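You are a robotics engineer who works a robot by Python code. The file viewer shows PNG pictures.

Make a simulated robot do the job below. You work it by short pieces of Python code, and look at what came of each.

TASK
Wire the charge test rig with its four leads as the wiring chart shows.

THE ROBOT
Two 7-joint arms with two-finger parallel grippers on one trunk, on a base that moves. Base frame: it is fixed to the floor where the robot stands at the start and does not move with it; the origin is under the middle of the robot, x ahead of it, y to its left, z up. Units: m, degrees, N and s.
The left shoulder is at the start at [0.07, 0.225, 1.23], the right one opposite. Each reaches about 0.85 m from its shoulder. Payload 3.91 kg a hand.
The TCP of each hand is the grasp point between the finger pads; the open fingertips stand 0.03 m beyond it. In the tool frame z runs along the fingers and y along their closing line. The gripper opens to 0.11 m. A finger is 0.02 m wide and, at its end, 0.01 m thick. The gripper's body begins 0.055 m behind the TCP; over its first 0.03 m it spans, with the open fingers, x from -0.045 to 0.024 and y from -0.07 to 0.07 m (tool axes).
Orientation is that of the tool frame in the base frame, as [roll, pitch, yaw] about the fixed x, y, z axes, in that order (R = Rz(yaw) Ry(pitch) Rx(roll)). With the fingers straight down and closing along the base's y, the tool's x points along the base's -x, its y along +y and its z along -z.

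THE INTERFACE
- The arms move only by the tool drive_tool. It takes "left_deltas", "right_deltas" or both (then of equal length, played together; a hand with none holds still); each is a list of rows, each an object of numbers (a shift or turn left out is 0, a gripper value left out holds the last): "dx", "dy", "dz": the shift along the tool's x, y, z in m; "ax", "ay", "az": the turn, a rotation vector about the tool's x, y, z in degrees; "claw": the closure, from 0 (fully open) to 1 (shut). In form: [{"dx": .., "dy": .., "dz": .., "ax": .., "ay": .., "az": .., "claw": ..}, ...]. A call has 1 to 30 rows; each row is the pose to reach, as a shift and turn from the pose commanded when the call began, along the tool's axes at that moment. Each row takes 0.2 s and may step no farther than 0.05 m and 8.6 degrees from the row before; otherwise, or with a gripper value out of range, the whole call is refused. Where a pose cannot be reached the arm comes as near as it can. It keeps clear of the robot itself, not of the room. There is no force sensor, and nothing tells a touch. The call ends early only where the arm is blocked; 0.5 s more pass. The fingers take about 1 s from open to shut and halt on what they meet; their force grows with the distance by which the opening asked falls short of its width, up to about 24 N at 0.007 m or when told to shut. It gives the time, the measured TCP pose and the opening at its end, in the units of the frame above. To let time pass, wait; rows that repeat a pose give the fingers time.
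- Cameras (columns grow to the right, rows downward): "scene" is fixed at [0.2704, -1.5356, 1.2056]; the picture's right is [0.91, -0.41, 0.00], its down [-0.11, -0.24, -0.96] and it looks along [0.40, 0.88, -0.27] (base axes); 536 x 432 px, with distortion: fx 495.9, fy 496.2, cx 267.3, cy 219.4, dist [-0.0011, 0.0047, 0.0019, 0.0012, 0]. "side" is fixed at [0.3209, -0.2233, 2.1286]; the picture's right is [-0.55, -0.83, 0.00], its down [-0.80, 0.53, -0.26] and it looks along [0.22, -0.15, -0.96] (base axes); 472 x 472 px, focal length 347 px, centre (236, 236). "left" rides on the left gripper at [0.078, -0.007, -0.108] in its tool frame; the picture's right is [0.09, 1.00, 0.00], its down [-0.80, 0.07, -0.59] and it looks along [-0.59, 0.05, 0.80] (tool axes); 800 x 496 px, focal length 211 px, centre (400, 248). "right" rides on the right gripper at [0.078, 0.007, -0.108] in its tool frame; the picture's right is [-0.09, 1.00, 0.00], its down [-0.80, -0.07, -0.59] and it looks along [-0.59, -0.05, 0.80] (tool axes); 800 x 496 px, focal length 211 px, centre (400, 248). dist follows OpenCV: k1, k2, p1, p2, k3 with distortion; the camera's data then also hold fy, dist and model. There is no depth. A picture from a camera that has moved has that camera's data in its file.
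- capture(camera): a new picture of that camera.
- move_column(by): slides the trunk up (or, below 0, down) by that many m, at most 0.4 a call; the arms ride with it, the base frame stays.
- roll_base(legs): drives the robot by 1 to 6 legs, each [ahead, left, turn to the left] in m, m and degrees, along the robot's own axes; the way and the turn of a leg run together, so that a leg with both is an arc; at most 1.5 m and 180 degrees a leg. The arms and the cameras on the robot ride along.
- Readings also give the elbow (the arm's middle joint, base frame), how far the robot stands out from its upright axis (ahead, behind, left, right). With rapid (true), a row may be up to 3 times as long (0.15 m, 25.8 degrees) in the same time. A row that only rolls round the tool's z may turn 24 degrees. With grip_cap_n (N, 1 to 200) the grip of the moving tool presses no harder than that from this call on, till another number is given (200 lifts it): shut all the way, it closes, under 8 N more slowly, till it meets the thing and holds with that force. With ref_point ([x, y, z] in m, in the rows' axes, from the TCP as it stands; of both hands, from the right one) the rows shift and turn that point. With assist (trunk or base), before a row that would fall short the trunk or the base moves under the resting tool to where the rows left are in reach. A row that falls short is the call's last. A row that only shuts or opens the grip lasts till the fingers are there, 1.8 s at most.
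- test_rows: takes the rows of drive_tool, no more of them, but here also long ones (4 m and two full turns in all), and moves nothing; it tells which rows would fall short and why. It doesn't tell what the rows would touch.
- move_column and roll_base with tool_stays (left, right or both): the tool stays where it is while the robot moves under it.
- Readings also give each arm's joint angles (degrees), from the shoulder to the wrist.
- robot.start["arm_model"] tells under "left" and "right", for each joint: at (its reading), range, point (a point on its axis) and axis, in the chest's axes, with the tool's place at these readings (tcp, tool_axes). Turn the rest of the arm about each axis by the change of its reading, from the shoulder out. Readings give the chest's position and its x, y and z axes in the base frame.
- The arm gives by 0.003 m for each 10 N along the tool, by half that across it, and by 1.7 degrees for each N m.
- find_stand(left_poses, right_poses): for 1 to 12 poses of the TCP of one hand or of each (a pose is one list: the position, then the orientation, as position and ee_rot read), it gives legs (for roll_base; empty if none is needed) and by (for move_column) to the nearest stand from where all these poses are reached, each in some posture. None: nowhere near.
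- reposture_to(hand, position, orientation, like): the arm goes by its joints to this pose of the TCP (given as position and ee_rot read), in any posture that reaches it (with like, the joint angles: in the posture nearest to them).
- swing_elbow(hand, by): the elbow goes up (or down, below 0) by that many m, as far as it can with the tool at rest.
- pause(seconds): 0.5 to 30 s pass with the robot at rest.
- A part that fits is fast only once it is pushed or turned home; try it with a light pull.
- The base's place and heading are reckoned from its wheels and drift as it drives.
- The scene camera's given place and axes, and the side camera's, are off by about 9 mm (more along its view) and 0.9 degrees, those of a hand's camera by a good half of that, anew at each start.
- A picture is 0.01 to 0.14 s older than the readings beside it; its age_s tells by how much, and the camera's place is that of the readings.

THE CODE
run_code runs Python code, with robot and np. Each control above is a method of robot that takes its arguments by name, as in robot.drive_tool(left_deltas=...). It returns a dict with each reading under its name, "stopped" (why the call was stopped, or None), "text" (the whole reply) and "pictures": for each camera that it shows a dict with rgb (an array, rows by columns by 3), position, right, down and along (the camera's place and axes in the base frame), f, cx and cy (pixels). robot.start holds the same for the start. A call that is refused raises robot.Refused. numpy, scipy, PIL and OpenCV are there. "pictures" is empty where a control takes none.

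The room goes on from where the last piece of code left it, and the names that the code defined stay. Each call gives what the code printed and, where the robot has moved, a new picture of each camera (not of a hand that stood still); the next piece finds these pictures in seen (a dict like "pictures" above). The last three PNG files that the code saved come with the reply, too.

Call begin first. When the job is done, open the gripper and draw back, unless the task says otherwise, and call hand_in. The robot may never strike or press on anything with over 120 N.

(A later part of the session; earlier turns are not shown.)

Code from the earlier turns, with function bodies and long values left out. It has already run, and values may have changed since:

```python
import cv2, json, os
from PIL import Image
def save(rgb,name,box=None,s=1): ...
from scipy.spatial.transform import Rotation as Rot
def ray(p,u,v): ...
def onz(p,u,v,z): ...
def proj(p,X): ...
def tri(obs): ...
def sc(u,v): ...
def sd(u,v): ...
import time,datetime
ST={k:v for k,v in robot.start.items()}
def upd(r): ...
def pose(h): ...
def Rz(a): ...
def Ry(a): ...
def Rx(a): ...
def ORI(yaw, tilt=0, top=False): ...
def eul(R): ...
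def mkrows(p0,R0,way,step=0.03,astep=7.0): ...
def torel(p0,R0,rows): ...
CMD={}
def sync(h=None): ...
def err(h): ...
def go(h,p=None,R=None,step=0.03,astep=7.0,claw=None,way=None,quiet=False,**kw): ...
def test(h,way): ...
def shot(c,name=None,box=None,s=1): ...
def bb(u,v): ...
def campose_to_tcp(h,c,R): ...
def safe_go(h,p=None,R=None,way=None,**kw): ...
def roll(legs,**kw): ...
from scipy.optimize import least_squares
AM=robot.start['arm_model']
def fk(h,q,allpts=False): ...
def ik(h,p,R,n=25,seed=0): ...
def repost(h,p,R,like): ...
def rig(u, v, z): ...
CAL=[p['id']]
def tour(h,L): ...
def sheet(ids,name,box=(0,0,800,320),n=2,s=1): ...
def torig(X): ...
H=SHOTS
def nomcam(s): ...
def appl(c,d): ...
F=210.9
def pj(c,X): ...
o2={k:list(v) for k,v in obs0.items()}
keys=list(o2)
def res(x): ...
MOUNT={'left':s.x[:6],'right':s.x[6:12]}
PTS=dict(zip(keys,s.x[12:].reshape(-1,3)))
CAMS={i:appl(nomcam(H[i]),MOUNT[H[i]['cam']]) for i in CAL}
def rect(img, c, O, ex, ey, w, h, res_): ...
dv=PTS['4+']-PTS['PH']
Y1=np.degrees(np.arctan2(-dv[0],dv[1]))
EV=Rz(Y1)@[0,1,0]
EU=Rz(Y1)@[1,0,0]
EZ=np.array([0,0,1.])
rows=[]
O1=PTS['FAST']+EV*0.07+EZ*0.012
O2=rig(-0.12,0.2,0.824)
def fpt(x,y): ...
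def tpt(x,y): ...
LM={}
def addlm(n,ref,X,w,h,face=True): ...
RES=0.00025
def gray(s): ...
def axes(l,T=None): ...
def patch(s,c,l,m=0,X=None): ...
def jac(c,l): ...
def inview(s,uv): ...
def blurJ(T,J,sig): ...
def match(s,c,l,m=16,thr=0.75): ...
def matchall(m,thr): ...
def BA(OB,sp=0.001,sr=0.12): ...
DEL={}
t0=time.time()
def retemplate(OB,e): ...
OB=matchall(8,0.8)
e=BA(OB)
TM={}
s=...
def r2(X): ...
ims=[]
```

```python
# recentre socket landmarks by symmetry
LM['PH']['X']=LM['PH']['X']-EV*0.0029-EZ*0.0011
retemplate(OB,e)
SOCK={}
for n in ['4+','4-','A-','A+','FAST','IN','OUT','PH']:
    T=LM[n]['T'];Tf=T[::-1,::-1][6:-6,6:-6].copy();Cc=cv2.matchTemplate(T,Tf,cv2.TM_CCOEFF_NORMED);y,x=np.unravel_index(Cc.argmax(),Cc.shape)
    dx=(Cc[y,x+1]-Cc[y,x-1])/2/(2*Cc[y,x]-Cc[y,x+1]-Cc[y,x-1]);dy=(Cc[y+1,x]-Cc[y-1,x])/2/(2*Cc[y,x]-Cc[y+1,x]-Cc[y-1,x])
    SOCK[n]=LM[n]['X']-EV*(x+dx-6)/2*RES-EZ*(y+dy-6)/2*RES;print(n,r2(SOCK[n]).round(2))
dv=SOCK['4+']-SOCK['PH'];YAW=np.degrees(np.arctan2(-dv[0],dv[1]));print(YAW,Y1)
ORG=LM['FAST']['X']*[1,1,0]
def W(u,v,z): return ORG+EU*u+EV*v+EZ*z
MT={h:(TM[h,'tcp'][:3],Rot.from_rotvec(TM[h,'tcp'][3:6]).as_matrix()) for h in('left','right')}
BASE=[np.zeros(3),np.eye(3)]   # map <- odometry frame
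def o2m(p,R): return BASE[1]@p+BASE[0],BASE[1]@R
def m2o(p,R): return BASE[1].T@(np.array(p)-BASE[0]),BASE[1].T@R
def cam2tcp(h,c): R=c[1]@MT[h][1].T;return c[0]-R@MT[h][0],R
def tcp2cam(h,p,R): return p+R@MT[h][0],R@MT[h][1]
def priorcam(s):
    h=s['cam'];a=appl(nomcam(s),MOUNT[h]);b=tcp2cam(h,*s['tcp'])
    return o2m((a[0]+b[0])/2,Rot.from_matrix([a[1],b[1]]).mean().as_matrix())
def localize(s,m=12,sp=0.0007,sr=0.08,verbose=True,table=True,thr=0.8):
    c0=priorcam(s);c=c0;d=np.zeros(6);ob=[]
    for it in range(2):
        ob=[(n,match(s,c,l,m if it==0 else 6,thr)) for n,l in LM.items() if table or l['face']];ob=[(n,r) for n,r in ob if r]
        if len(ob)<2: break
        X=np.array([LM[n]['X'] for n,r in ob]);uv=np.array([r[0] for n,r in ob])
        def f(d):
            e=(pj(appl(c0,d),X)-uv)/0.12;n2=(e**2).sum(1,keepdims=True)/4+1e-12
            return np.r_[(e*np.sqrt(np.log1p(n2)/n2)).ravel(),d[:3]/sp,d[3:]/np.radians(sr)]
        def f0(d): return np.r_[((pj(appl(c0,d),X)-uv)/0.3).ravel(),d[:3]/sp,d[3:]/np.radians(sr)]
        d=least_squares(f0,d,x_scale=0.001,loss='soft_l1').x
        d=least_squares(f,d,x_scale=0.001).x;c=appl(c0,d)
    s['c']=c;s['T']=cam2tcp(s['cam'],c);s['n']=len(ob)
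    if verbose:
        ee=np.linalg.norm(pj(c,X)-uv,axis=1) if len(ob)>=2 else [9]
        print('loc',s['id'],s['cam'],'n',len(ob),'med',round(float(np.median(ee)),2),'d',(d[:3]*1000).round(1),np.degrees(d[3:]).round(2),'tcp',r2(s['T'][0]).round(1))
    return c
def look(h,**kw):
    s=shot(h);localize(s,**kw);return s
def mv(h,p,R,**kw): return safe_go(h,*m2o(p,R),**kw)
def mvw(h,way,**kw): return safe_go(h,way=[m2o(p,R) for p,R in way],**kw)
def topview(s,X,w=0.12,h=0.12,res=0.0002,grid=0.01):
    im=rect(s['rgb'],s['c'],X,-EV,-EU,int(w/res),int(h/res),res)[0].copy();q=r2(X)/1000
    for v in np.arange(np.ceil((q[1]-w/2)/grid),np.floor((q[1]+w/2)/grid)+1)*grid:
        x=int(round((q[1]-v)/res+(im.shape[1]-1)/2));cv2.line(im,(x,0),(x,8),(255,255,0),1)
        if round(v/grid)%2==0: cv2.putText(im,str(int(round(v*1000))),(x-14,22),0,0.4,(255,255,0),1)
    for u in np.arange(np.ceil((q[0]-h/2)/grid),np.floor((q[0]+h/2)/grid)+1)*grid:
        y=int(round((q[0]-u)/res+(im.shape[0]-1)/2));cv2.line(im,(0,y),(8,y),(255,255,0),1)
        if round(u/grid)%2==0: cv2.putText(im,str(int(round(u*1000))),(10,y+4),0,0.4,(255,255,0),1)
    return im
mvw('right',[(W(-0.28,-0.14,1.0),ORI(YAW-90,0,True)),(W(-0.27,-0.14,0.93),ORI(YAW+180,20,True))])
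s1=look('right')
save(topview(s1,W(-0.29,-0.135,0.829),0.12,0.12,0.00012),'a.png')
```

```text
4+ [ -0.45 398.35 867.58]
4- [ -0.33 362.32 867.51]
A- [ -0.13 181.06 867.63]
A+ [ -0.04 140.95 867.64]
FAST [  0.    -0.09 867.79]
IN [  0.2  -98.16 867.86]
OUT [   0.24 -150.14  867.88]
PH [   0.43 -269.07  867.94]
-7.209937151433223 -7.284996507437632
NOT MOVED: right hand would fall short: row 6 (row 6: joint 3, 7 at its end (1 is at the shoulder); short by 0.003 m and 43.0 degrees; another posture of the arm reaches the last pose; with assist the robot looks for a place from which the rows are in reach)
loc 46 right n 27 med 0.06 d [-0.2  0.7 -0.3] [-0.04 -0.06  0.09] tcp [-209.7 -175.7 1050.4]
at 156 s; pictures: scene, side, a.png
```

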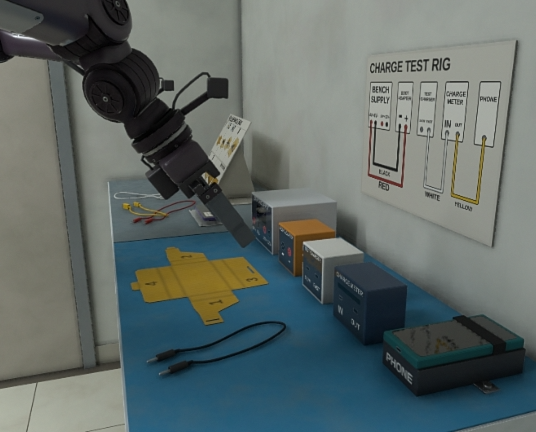

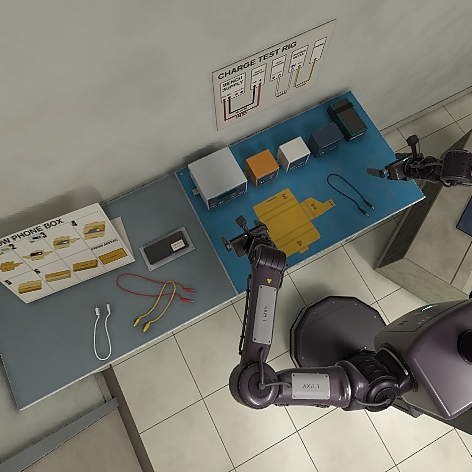

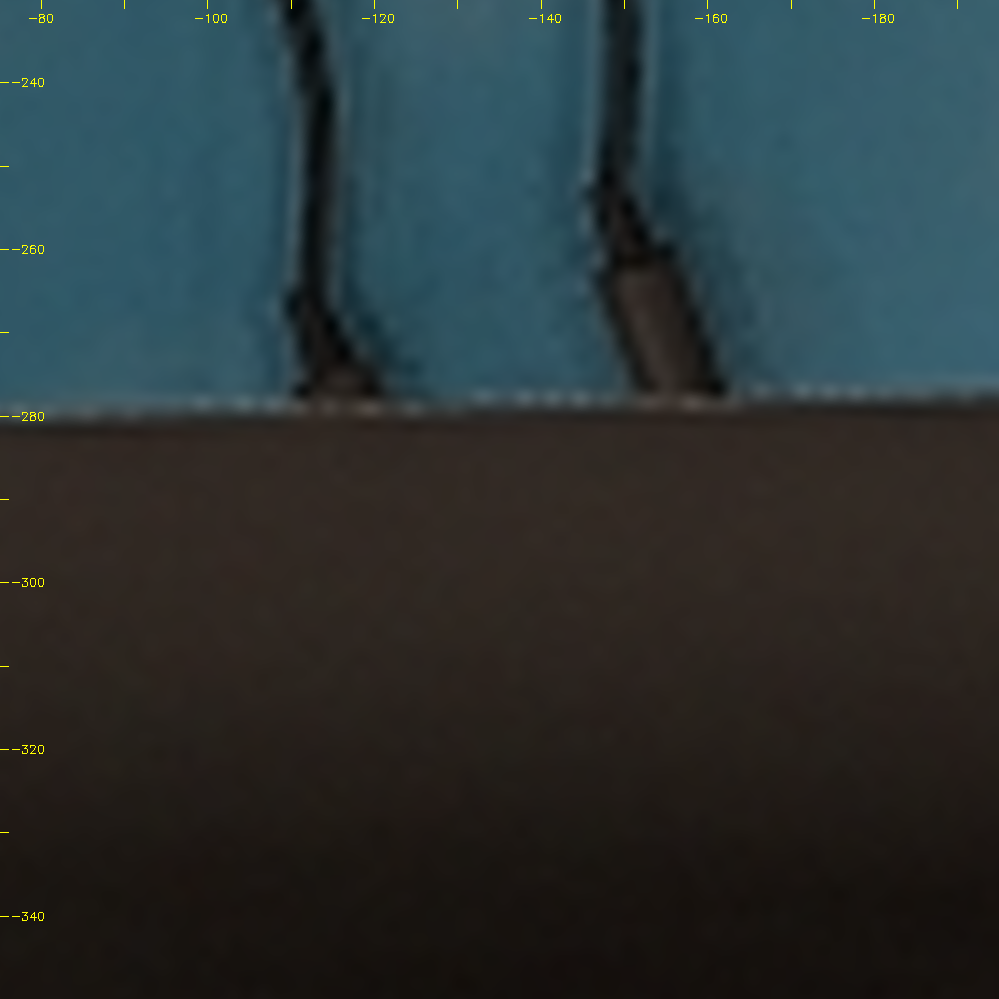

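```python
def ikq(h,p,R,q0):
    rg=np.array(AM[h]['range']);mid=rg.mean(1);half=(rg[:,1]-rg[:,0])/2
    def f(q):
        pp,RR=fk(h,q)
        return np.r_[(pp-p)*1000,Rot.from_matrix(RR@R.T).as_rotvec(degrees=True)*3,((q-mid)/half)**3*0.5,(q-q0)/100]
    s=least_squares(f,np.clip(q0,rg[:,0]+1,rg[:,1]-1),bounds=(rg[:,0],rg[:,1]),max_nfev=80);return s.x.round(0),round(np.linalg.norm(s.fun[:6]),1)
for t in(0,20,35,45):
    print(t,ikq('right',W(-0.28,-0.12,0.85),ORI(YAW-162,t,True),np.array([100,20,-120,70,-70,40,120.])))
def test(h,way):
    p0,R0=CMD[h]
    for st,a in((0.03,8),(0.05,15),(0.1,25),(0.15,40)):
        rows=mkrows(p0,R0,way,st,a)
        if len(rows)<=30: break
    return robot.test_rows(**{h+'_deltas':torel(p0,R0,rows)})['text']
mvw('right',[(W(-0.28,-0.14,1.0),ORI(YAW-80,0,True)),(W(-0.27,-0.13,0.92),ORI(YAW-150,10,True))])
s1=look('right')
save(topview(s1,W(-0.29,-0.135,0.829),0.12,0.12,0.00012),'a.png')
```

```text
0 (array([  97.,   35., -122.,   89.,  -62.,    6.,  127.]), np.float64(0.0))
20 (array([  96.,   15., -133.,   66.,  -73.,   33.,  119.]), np.float64(0.0))
35 (array([  90.,   -1., -147.,   43.,  -84.,   53.,  103.]), np.float64(10.8))
45 (array([  91.,    0., -147.,   46.,  -84.,   54.,  104.]), np.float64(38.0))
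right [ 0.4175 -0.9073  0.9201] err mm [-1.9 -2.   0.1] deg [0.27 0.11 0.16] open 0.1101 J [104.9, 29.1, -121.7, 83.2, -76.5, 19.5, 110.8]
loc 47 right n 0 med 9.0 d [0. 0. 0.] [0. 0. 0.] tcp [-272.2 -131.7  920.5]
at 161 s; pictures: scene, right, side, a.png
```

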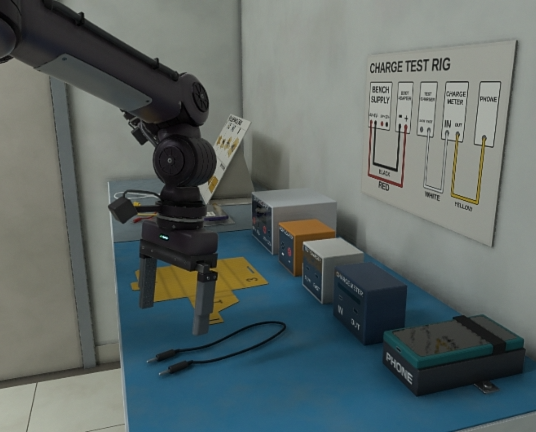

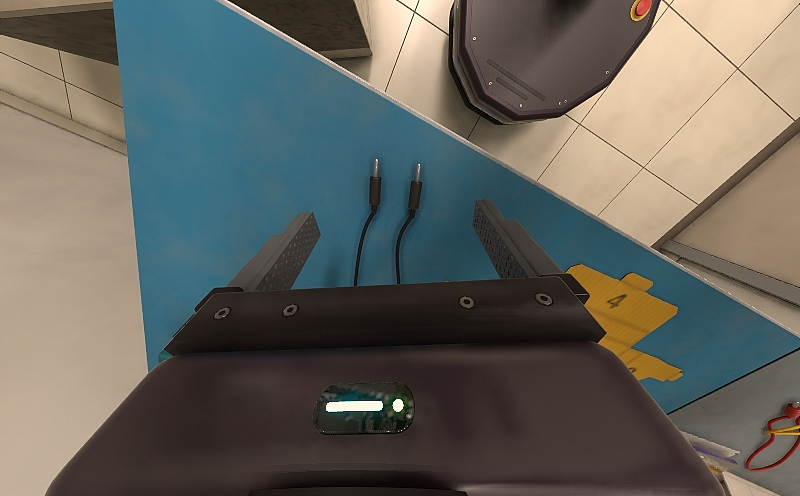

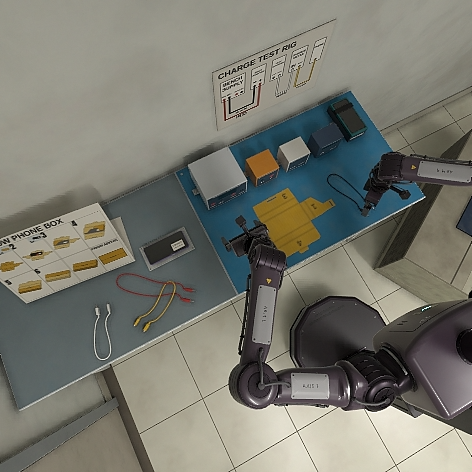

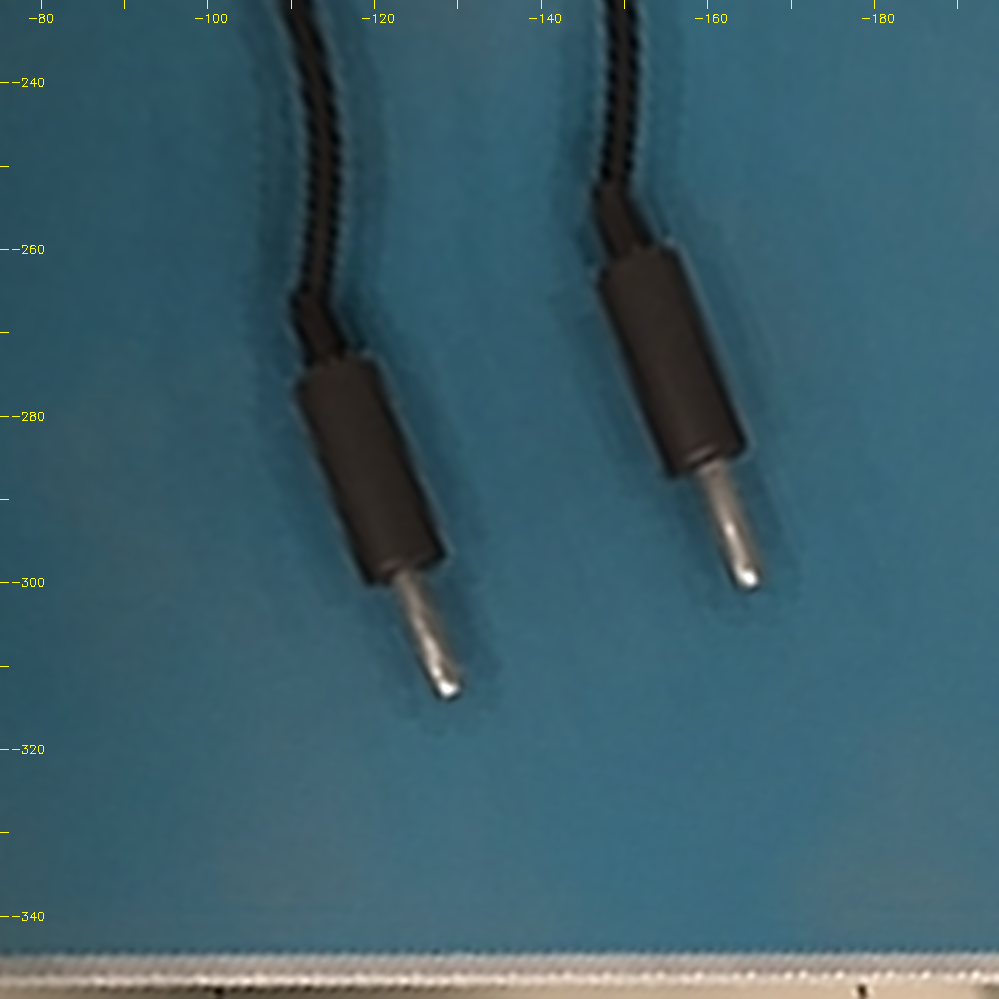

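```python
def grip(h,mm=None,claw=None,**kw):
    c=claw if claw is not None else 1-mm/110.
    r=upd(robot.drive_tool(**{h+'_deltas':[{'claw':float(c)}]*2},**kw))
    print('grip',h,round(ST[h+'_opening']*1000,1),r['stopped']);return r
FG=[]
for mm in(110,60,20,0):
    grip('right',mm);upd(robot.pause(seconds=0.5));s=shot('right');s['open']=ST['right_opening'];FG.append(s)
ims=[]
for s in FG:
    im=np.array(Image.fromarray(s['rgb']).crop((270,180,530,300)).resize((1560,720),Image.BICUBIC));im=np.clip(im*1.5,0,255).astype(np.uint8)
    for sg in(-1,1):
        for x in(-.01,.01):
            for z in(0.03,0.02,0):
                uv=pj(MT['right'],[x,sg*s['open']/2,z])[0];cv2.circle(im,(int((uv[0]-270+.5)*6),int((uv[1]-180+.5)*6)),3,(255,0,0),-1)
    ims.append(im)
save(np.vstack(ims[:2]),'a.png');save(np.vstack(ims[2:]),'b.png')
```

```text
grip right 110.1 None
grip right 60.4 None
grip right 20.3 None
grip right 0.2 None
at 167 s; pictures: scene, right, side, a.png, b.png
```

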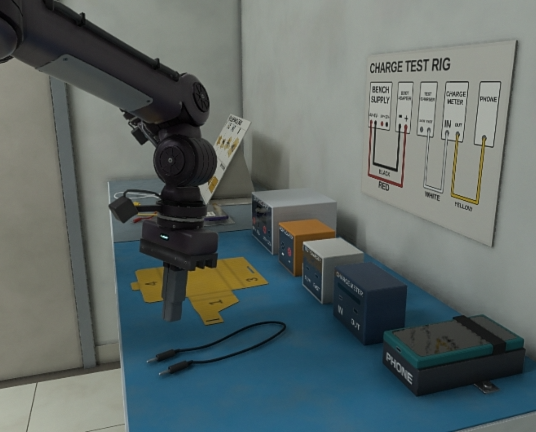

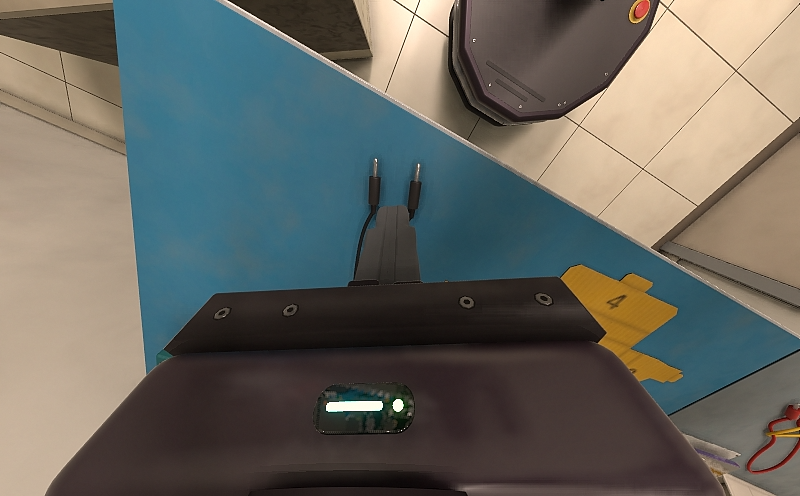

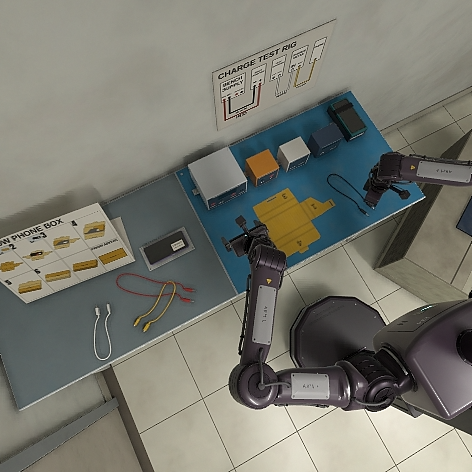

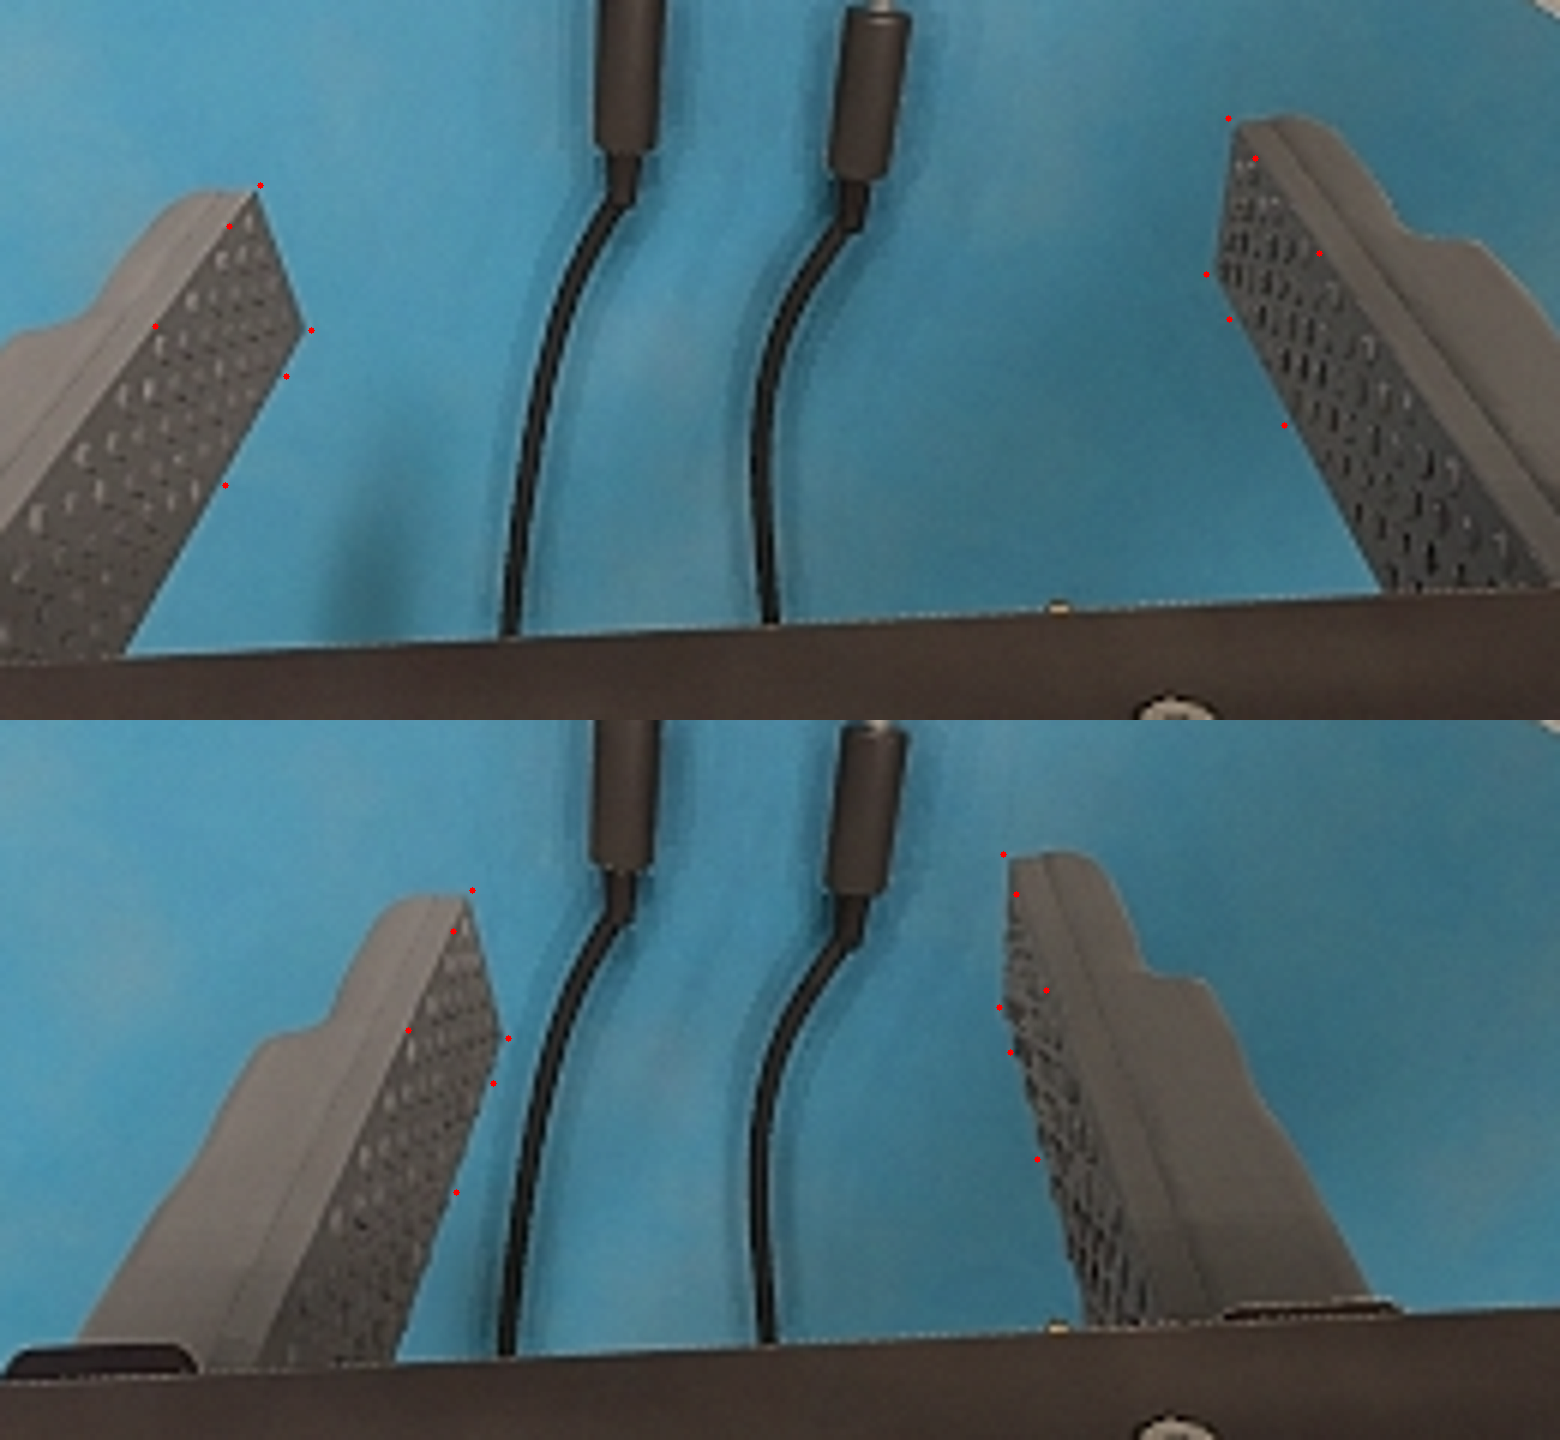

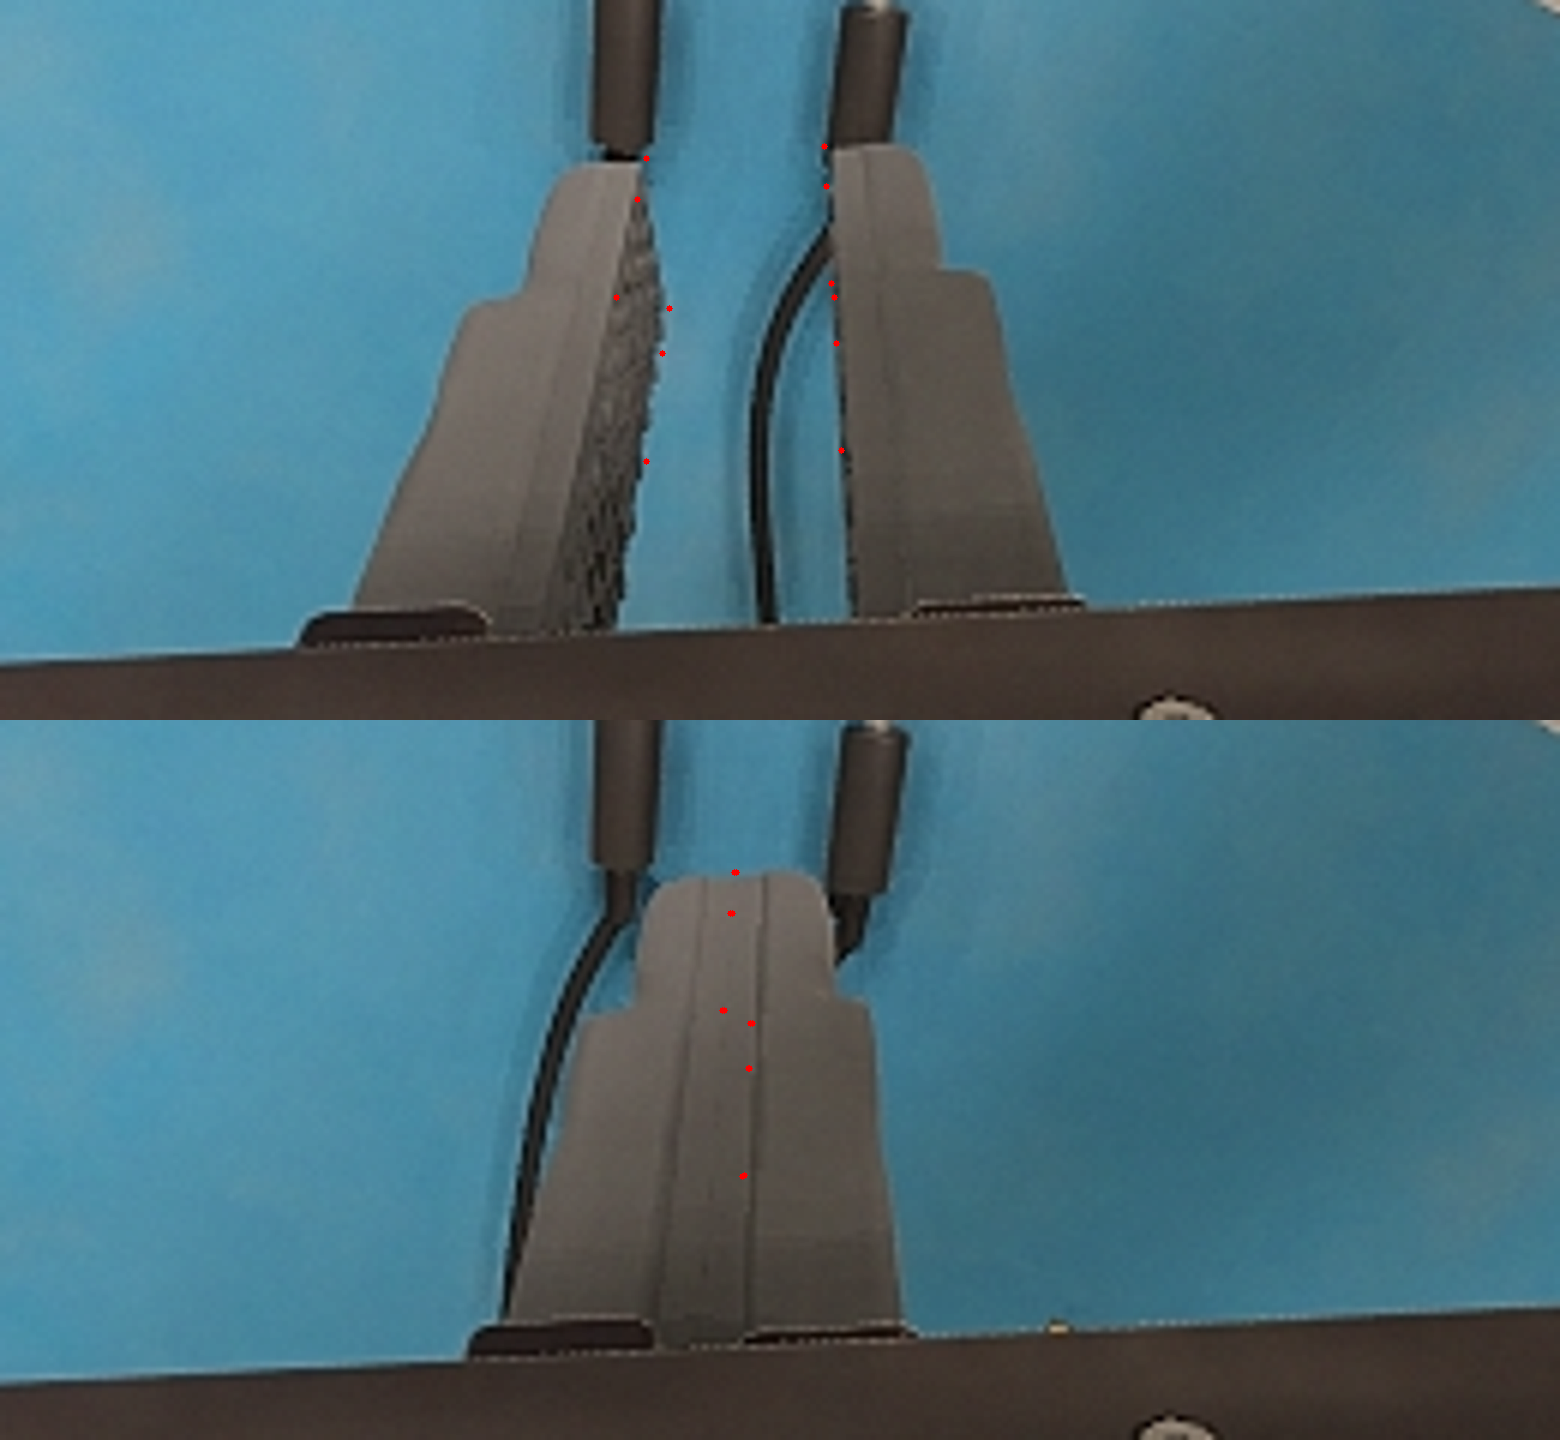

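```python
def tric(obs):
    A=np.zeros((3,3));b=np.zeros(3)
    for c,u,v in obs:
        d=c[1]@[(u-400)/F,(v-248)/F,1];d/=np.linalg.norm(d);M=np.eye(3)-np.outer(d,d);A+=M;b+=M@c[0]
    X=np.linalg.solve(A,b);return X,[(pj(c,X)[0]-[u,v]).round(1) for c,u,v in obs]
for i in CAL: H[i]['c']=CAMS[i];H[i]['T']=cam2tcp(H[i]['cam'],CAMS[i])
save(np.hstack([topview(H[i],W(-0.285,-0.14,0.828),0.08,0.08,0.00016) for i in(21,27,35,47)]),'a.png')
def resync(h,s=None):
    s=s or look(h);CMD[h]=m2o(*s['T']);return s
def hold_pose(X,heading,tilt,Pt):
    R=ORI(YAW+heading,tilt,True);return np.array(X)-R@np.array(Pt),R
grip('right',30)
p,R=hold_pose(W(-0.2737,-0.1557,0.845),-160.6,0,[0,0,0.029])
mv('right',p,R);s=resync('right')
save(s['rgb'],'b.png',(300,130,500,290),6)
```

```text
grip right 30.2 None
right [ 0.4102 -0.9316  0.8747] err mm [-2.3 -1.3  0.7] deg [0.37 0.18 0.11] open 0.0302 J [100.4, 40.4, -121.4, 91.0, -65.0, 7.6, 120.9]
loc 52 right n 0 med 9.0 d [0. 0. 0.] [0. 0. 0.] tcp [-275.8 -156.9  875.5]
at 170 s; pictures: scene, right, side, a.png, b.png
```

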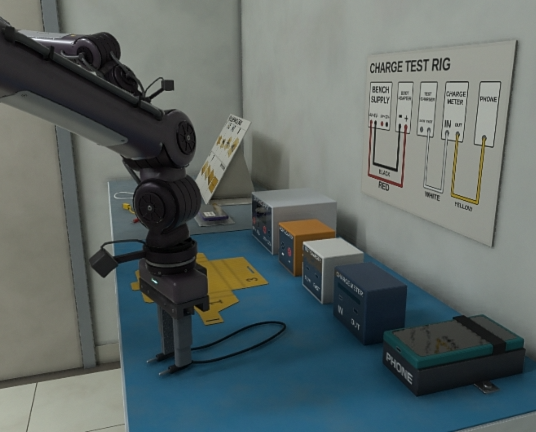

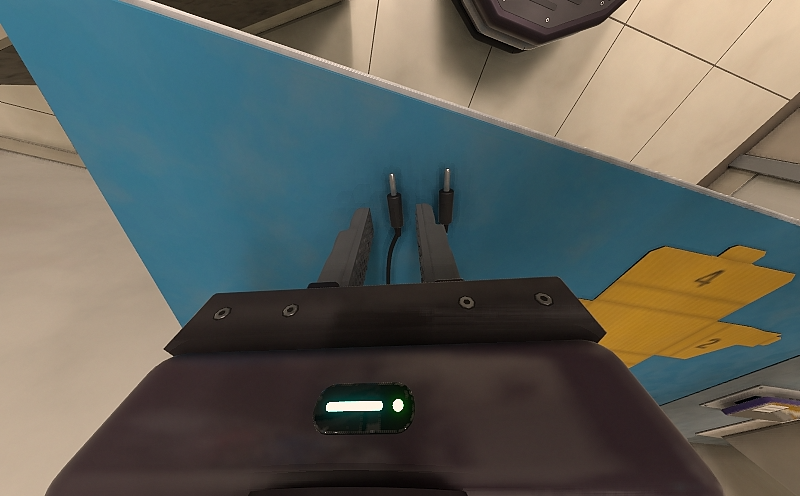

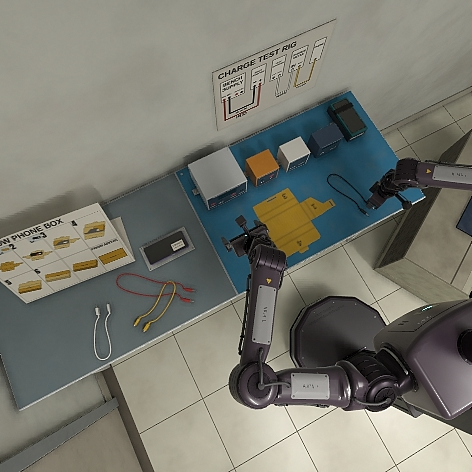

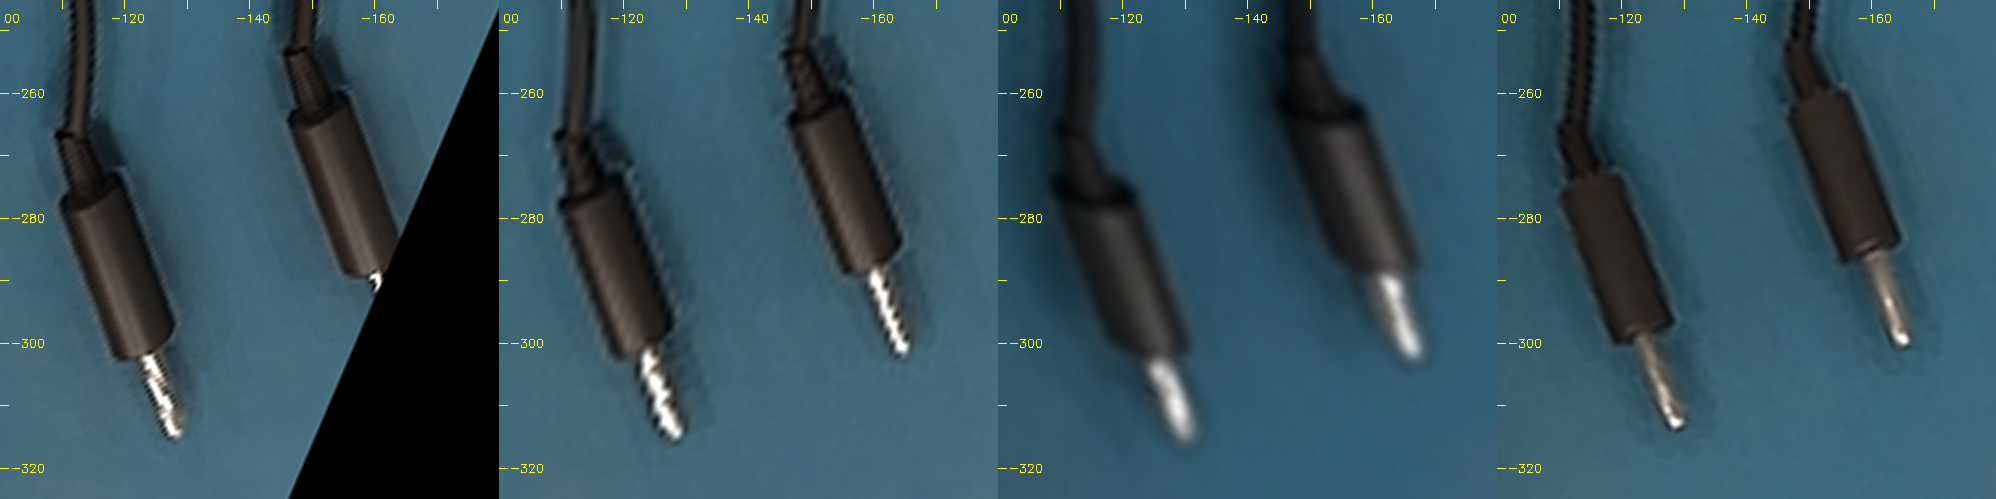

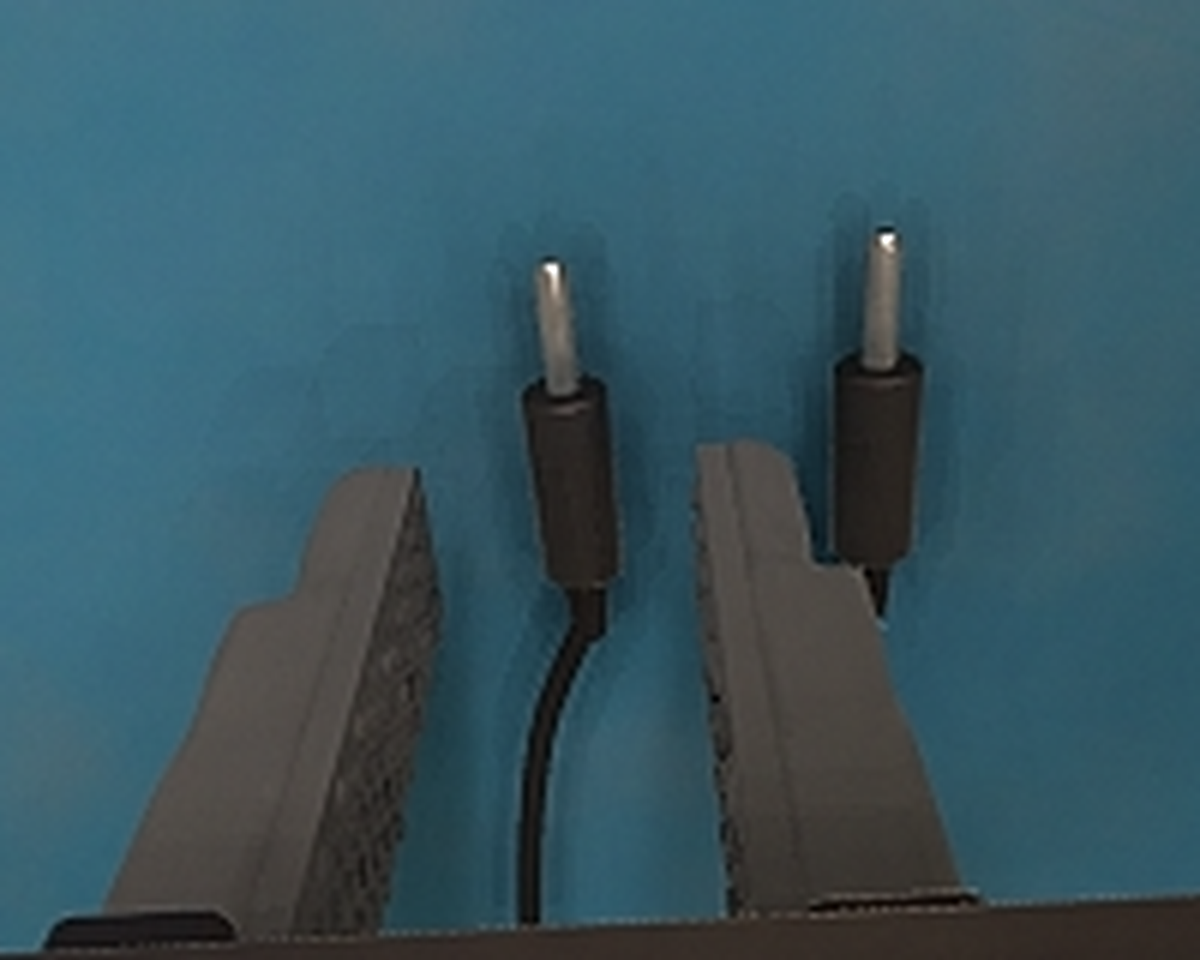

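```python
TZ=0.8237
p,R=hold_pose(W(-0.2737,-0.1557,TZ+0.002),-160.6,0,[0,0,0.029])
mv('right',p,R,step=0.01)
grip('right',claw=1.0)
sa=look('right')
mv('right',p+[0,0,0.05],R,step=0.015)
sb=look('right');print(ST['right_opening'])
def crops(ss,name,box=(320,130,480,270),s=5):
    save(np.hstack([np.array(Image.fromarray(x['rgb']).crop(box).resize(((box[2]-box[0])*s,(box[3]-box[1])*s),Image.BICUBIC)) for x in ss]),name)
crops([sa,sb],'a.png')
```

```text
right [ 0.4127 -0.9302  0.8524] err mm [ 0.2  0.1 -2.3] deg [ 0.06 -0.29  0.01] open 0.0302 J [97.6, 39.4, -121.7, 89.4, -62.8, 5.8, 120.6]
grip right 9.8 None
loc 53 right n 0 med 9.0 d [0. 0. 0.] [0. 0. 0.] tcp [-273.5 -155.3  854.3]
right [ 0.4127 -0.9291  0.9046] err mm [ 0.2  1.2 -0.1] deg [ 0.04 -0.2   0.01] open 0.0098 J [104.3, 41.0, -120.7, 93.3, -68.0, 9.2, 122.0]
loc 54 right n 0 med 9.0 d [0. 0. 0.] [0. 0. 0.] tcp [-274.1 -154.5  904.7]
0.0098
at 173 s; pictures: scene, right, side, a.png
```

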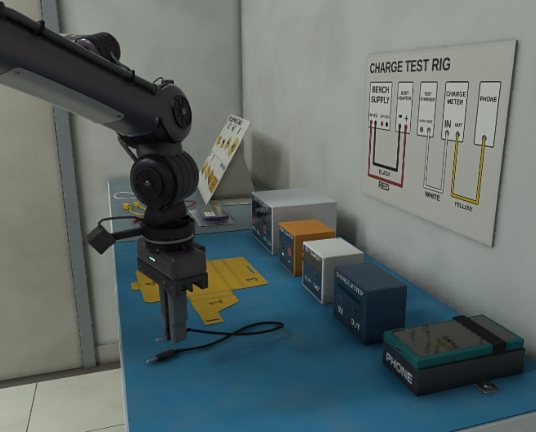

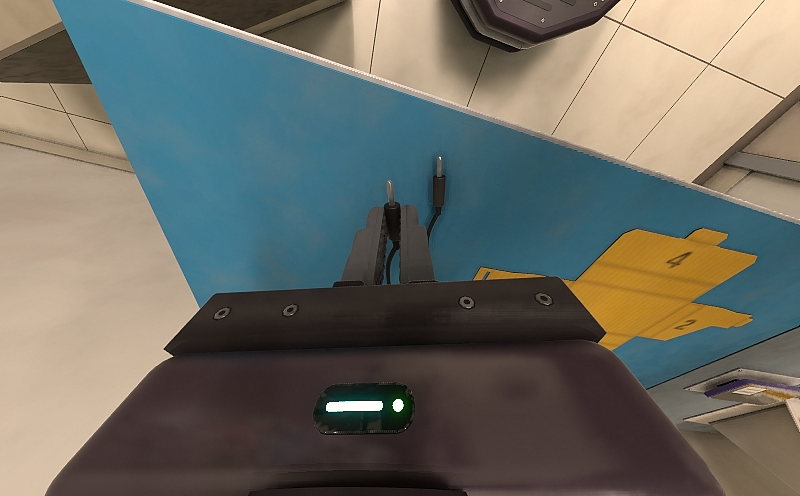

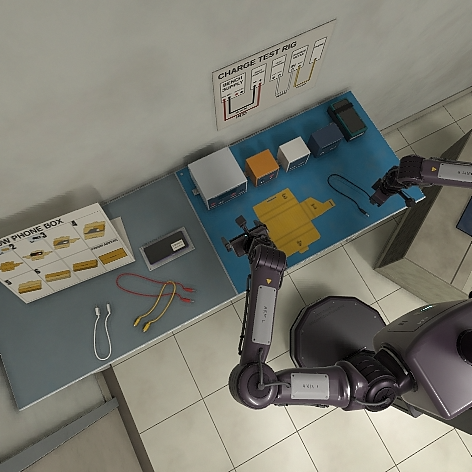

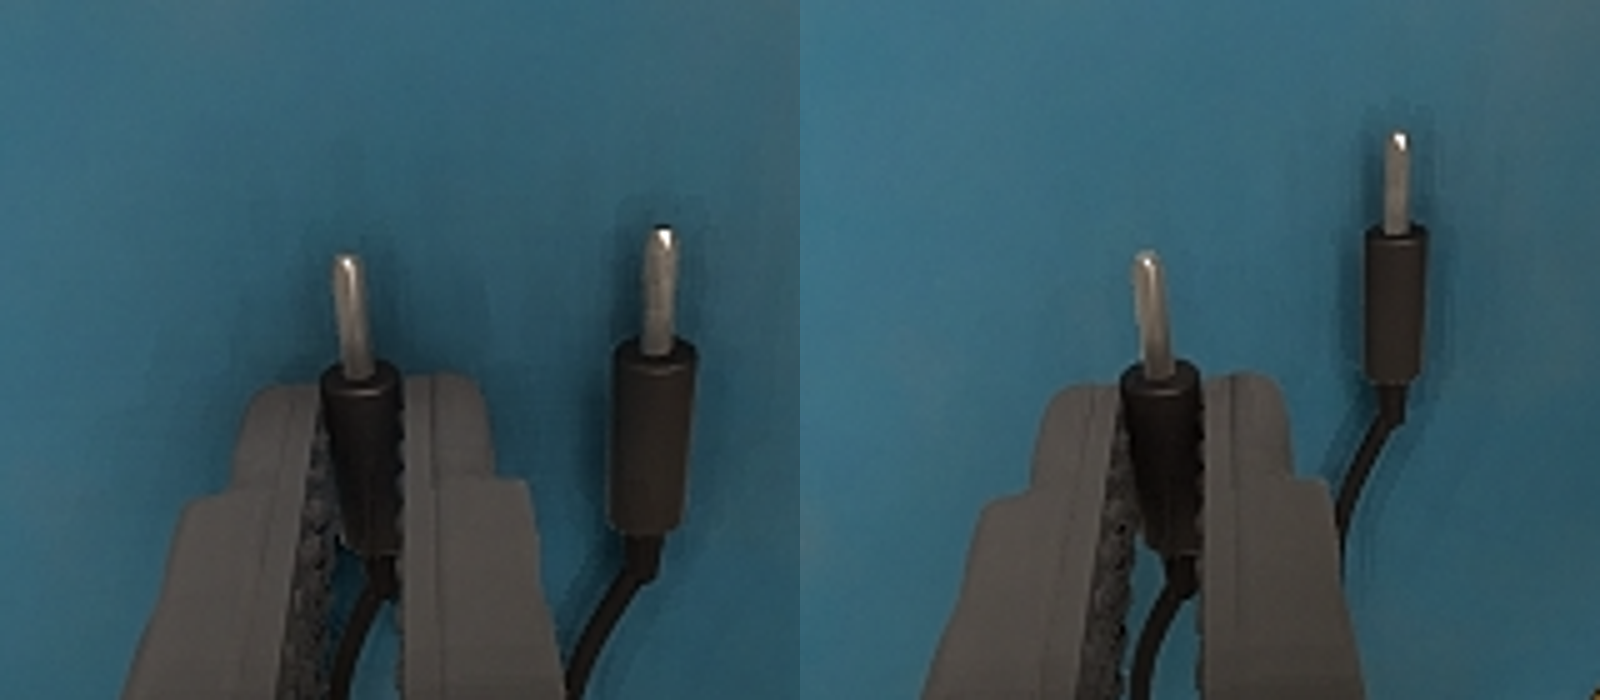

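```python
Pt=[0,0,0.029]
mvw('right',[hold_pose(W(-0.25,-0.21,TZ+0.04),-90,0,Pt),hold_pose(W(-0.17,-0.22,TZ+0.04),-20,0,Pt),hold_pose(W(-0.12,-0.20,TZ+0.03),0,0,Pt)],step=0.015,astep=6)
s=look('right');sl=look('left')
save(topview(sl,W(-0.18,-0.10,TZ),0.45,0.36,0.0005,0.05),'a.png')
```

```text
right [ 0.5599 -0.9929  0.8815] err mm [ 0.5  0.8 -1.2] deg [-0.31 -0.06  0.11] open 0.0098 J [90.7, 10.6, -135.8, 27.9, -64.8, 39.3, -63.6]
loc 55 right n 3 med 0.18 d [ 0.1 -0.2 -0.2] [0.04 0.03 0.  ] tcp [-119.  -199.9  882.4]
loc 56 left n 28 med 0.11 d [ 0.2  0.8 -0.2] [-0.01  0.   -0.11] tcp [-198.1  379.9 1051.2]
at 180 s; pictures: scene, right, side, a.png
```

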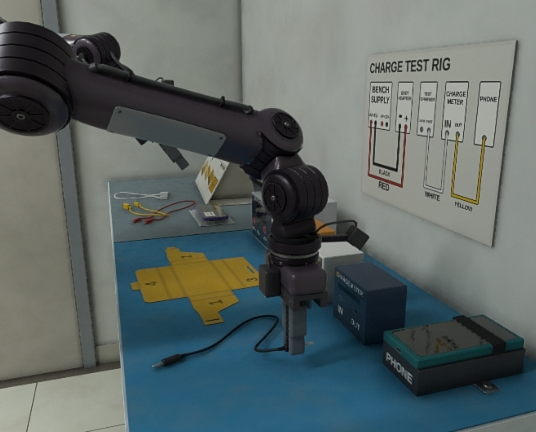

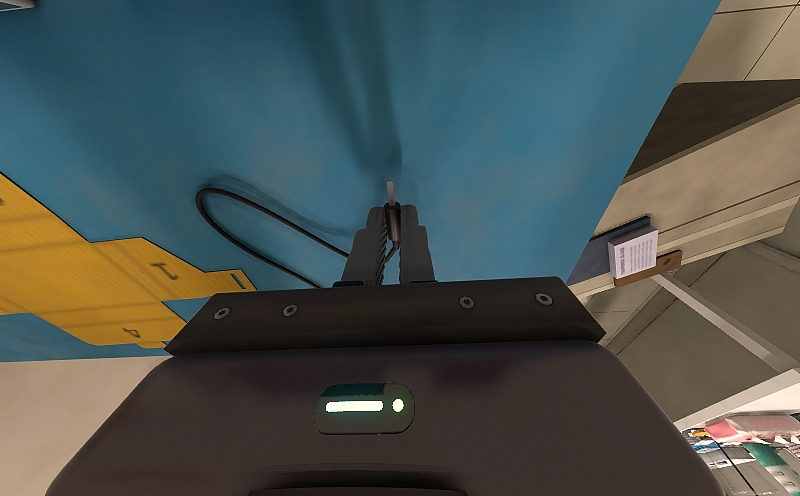

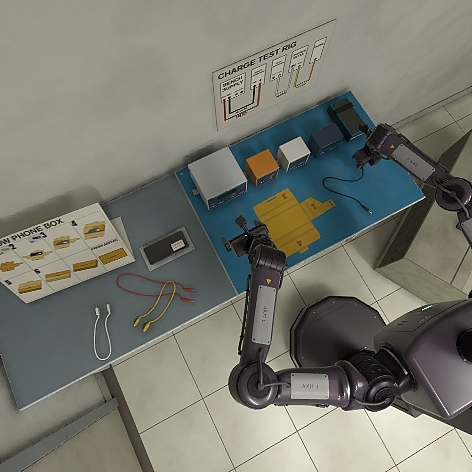

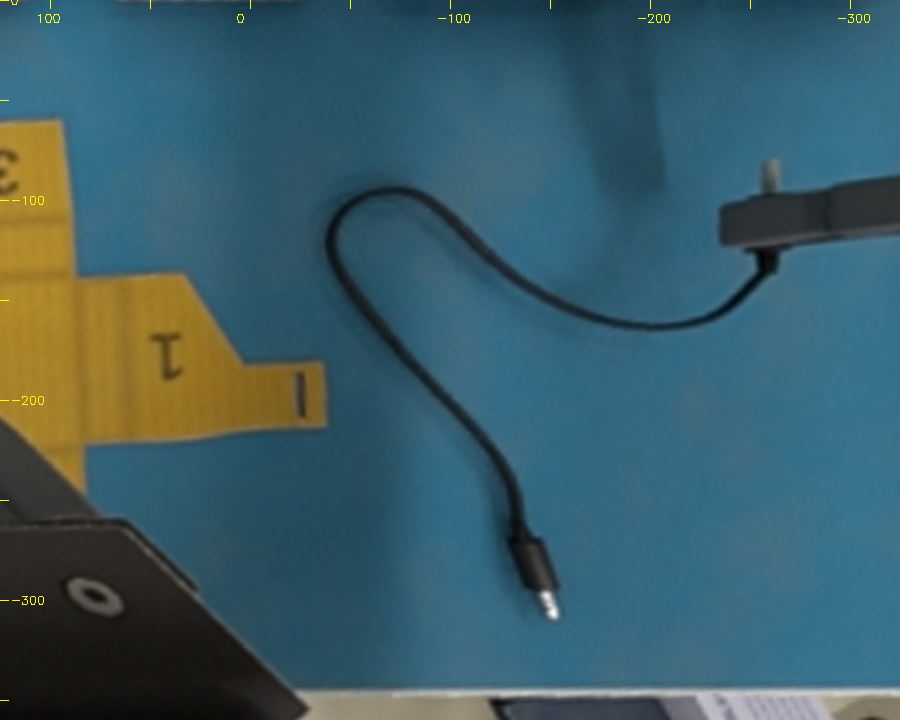

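```python
mv('right',*hold_pose(W(-0.12,-0.20,TZ+0.002),0,0,Pt),step=0.01)
grip('right',16);grip('right',30)
mv('right',*hold_pose(W(-0.12,-0.20,TZ+0.06),0,0,Pt),step=0.015)
mv('right',*hold_pose(W(-0.13,-0.19,TZ+0.05),0,45,Pt))
s=look('right');sl=look('left')
save(topview(sl,W(-0.18,-0.10,TZ),0.45,0.36,0.0005,0.05),'a.png')
save(topview(s,W(-0.12,-0.19,TZ+.005),0.12,0.12,0.00015),'b.png')
```

```text
right [ 0.5594 -0.9936  0.8539] err mm [ 0.   0.1 -0.8] deg [-0.41 -0.05  0.01] open 0.0098 J [86.9, 8.6, -138.3, 23.9, -61.5, 41.2, -62.2]
grip right 15.6 None
grip right 29.6 None
right [ 0.5594 -0.9924  0.9113] err mm [ 0.   1.3 -1.4] deg [-0.11 -0.09  0.11] open 0.0296 J [94.8, 12.3, -134.5, 31.8, -67.7, 38.5, -64.2]
right [ 0.5319 -0.98    0.8932] err mm [ 1.5 -0.  -1. ] deg [-0.15 -0.08 -0.03] open 0.0296 J [94.2, 52.2, -122.0, 95.3, -24.6, -28.7, -57.2]
loc 57 right n 24 med 0.07 d [-0.5  0.6 -0.3] [-0.05 -0.02 -0.01] tcp [-149.8 -189.6  893. ]
loc 58 left n 28 med 0.12 d [ 0.2  1.2 -0.5] [ 0.02 -0.02 -0.08] tcp [-198.   379.5 1051.2]
at 187 s; pictures: scene, right, side, a.png, b.png
```

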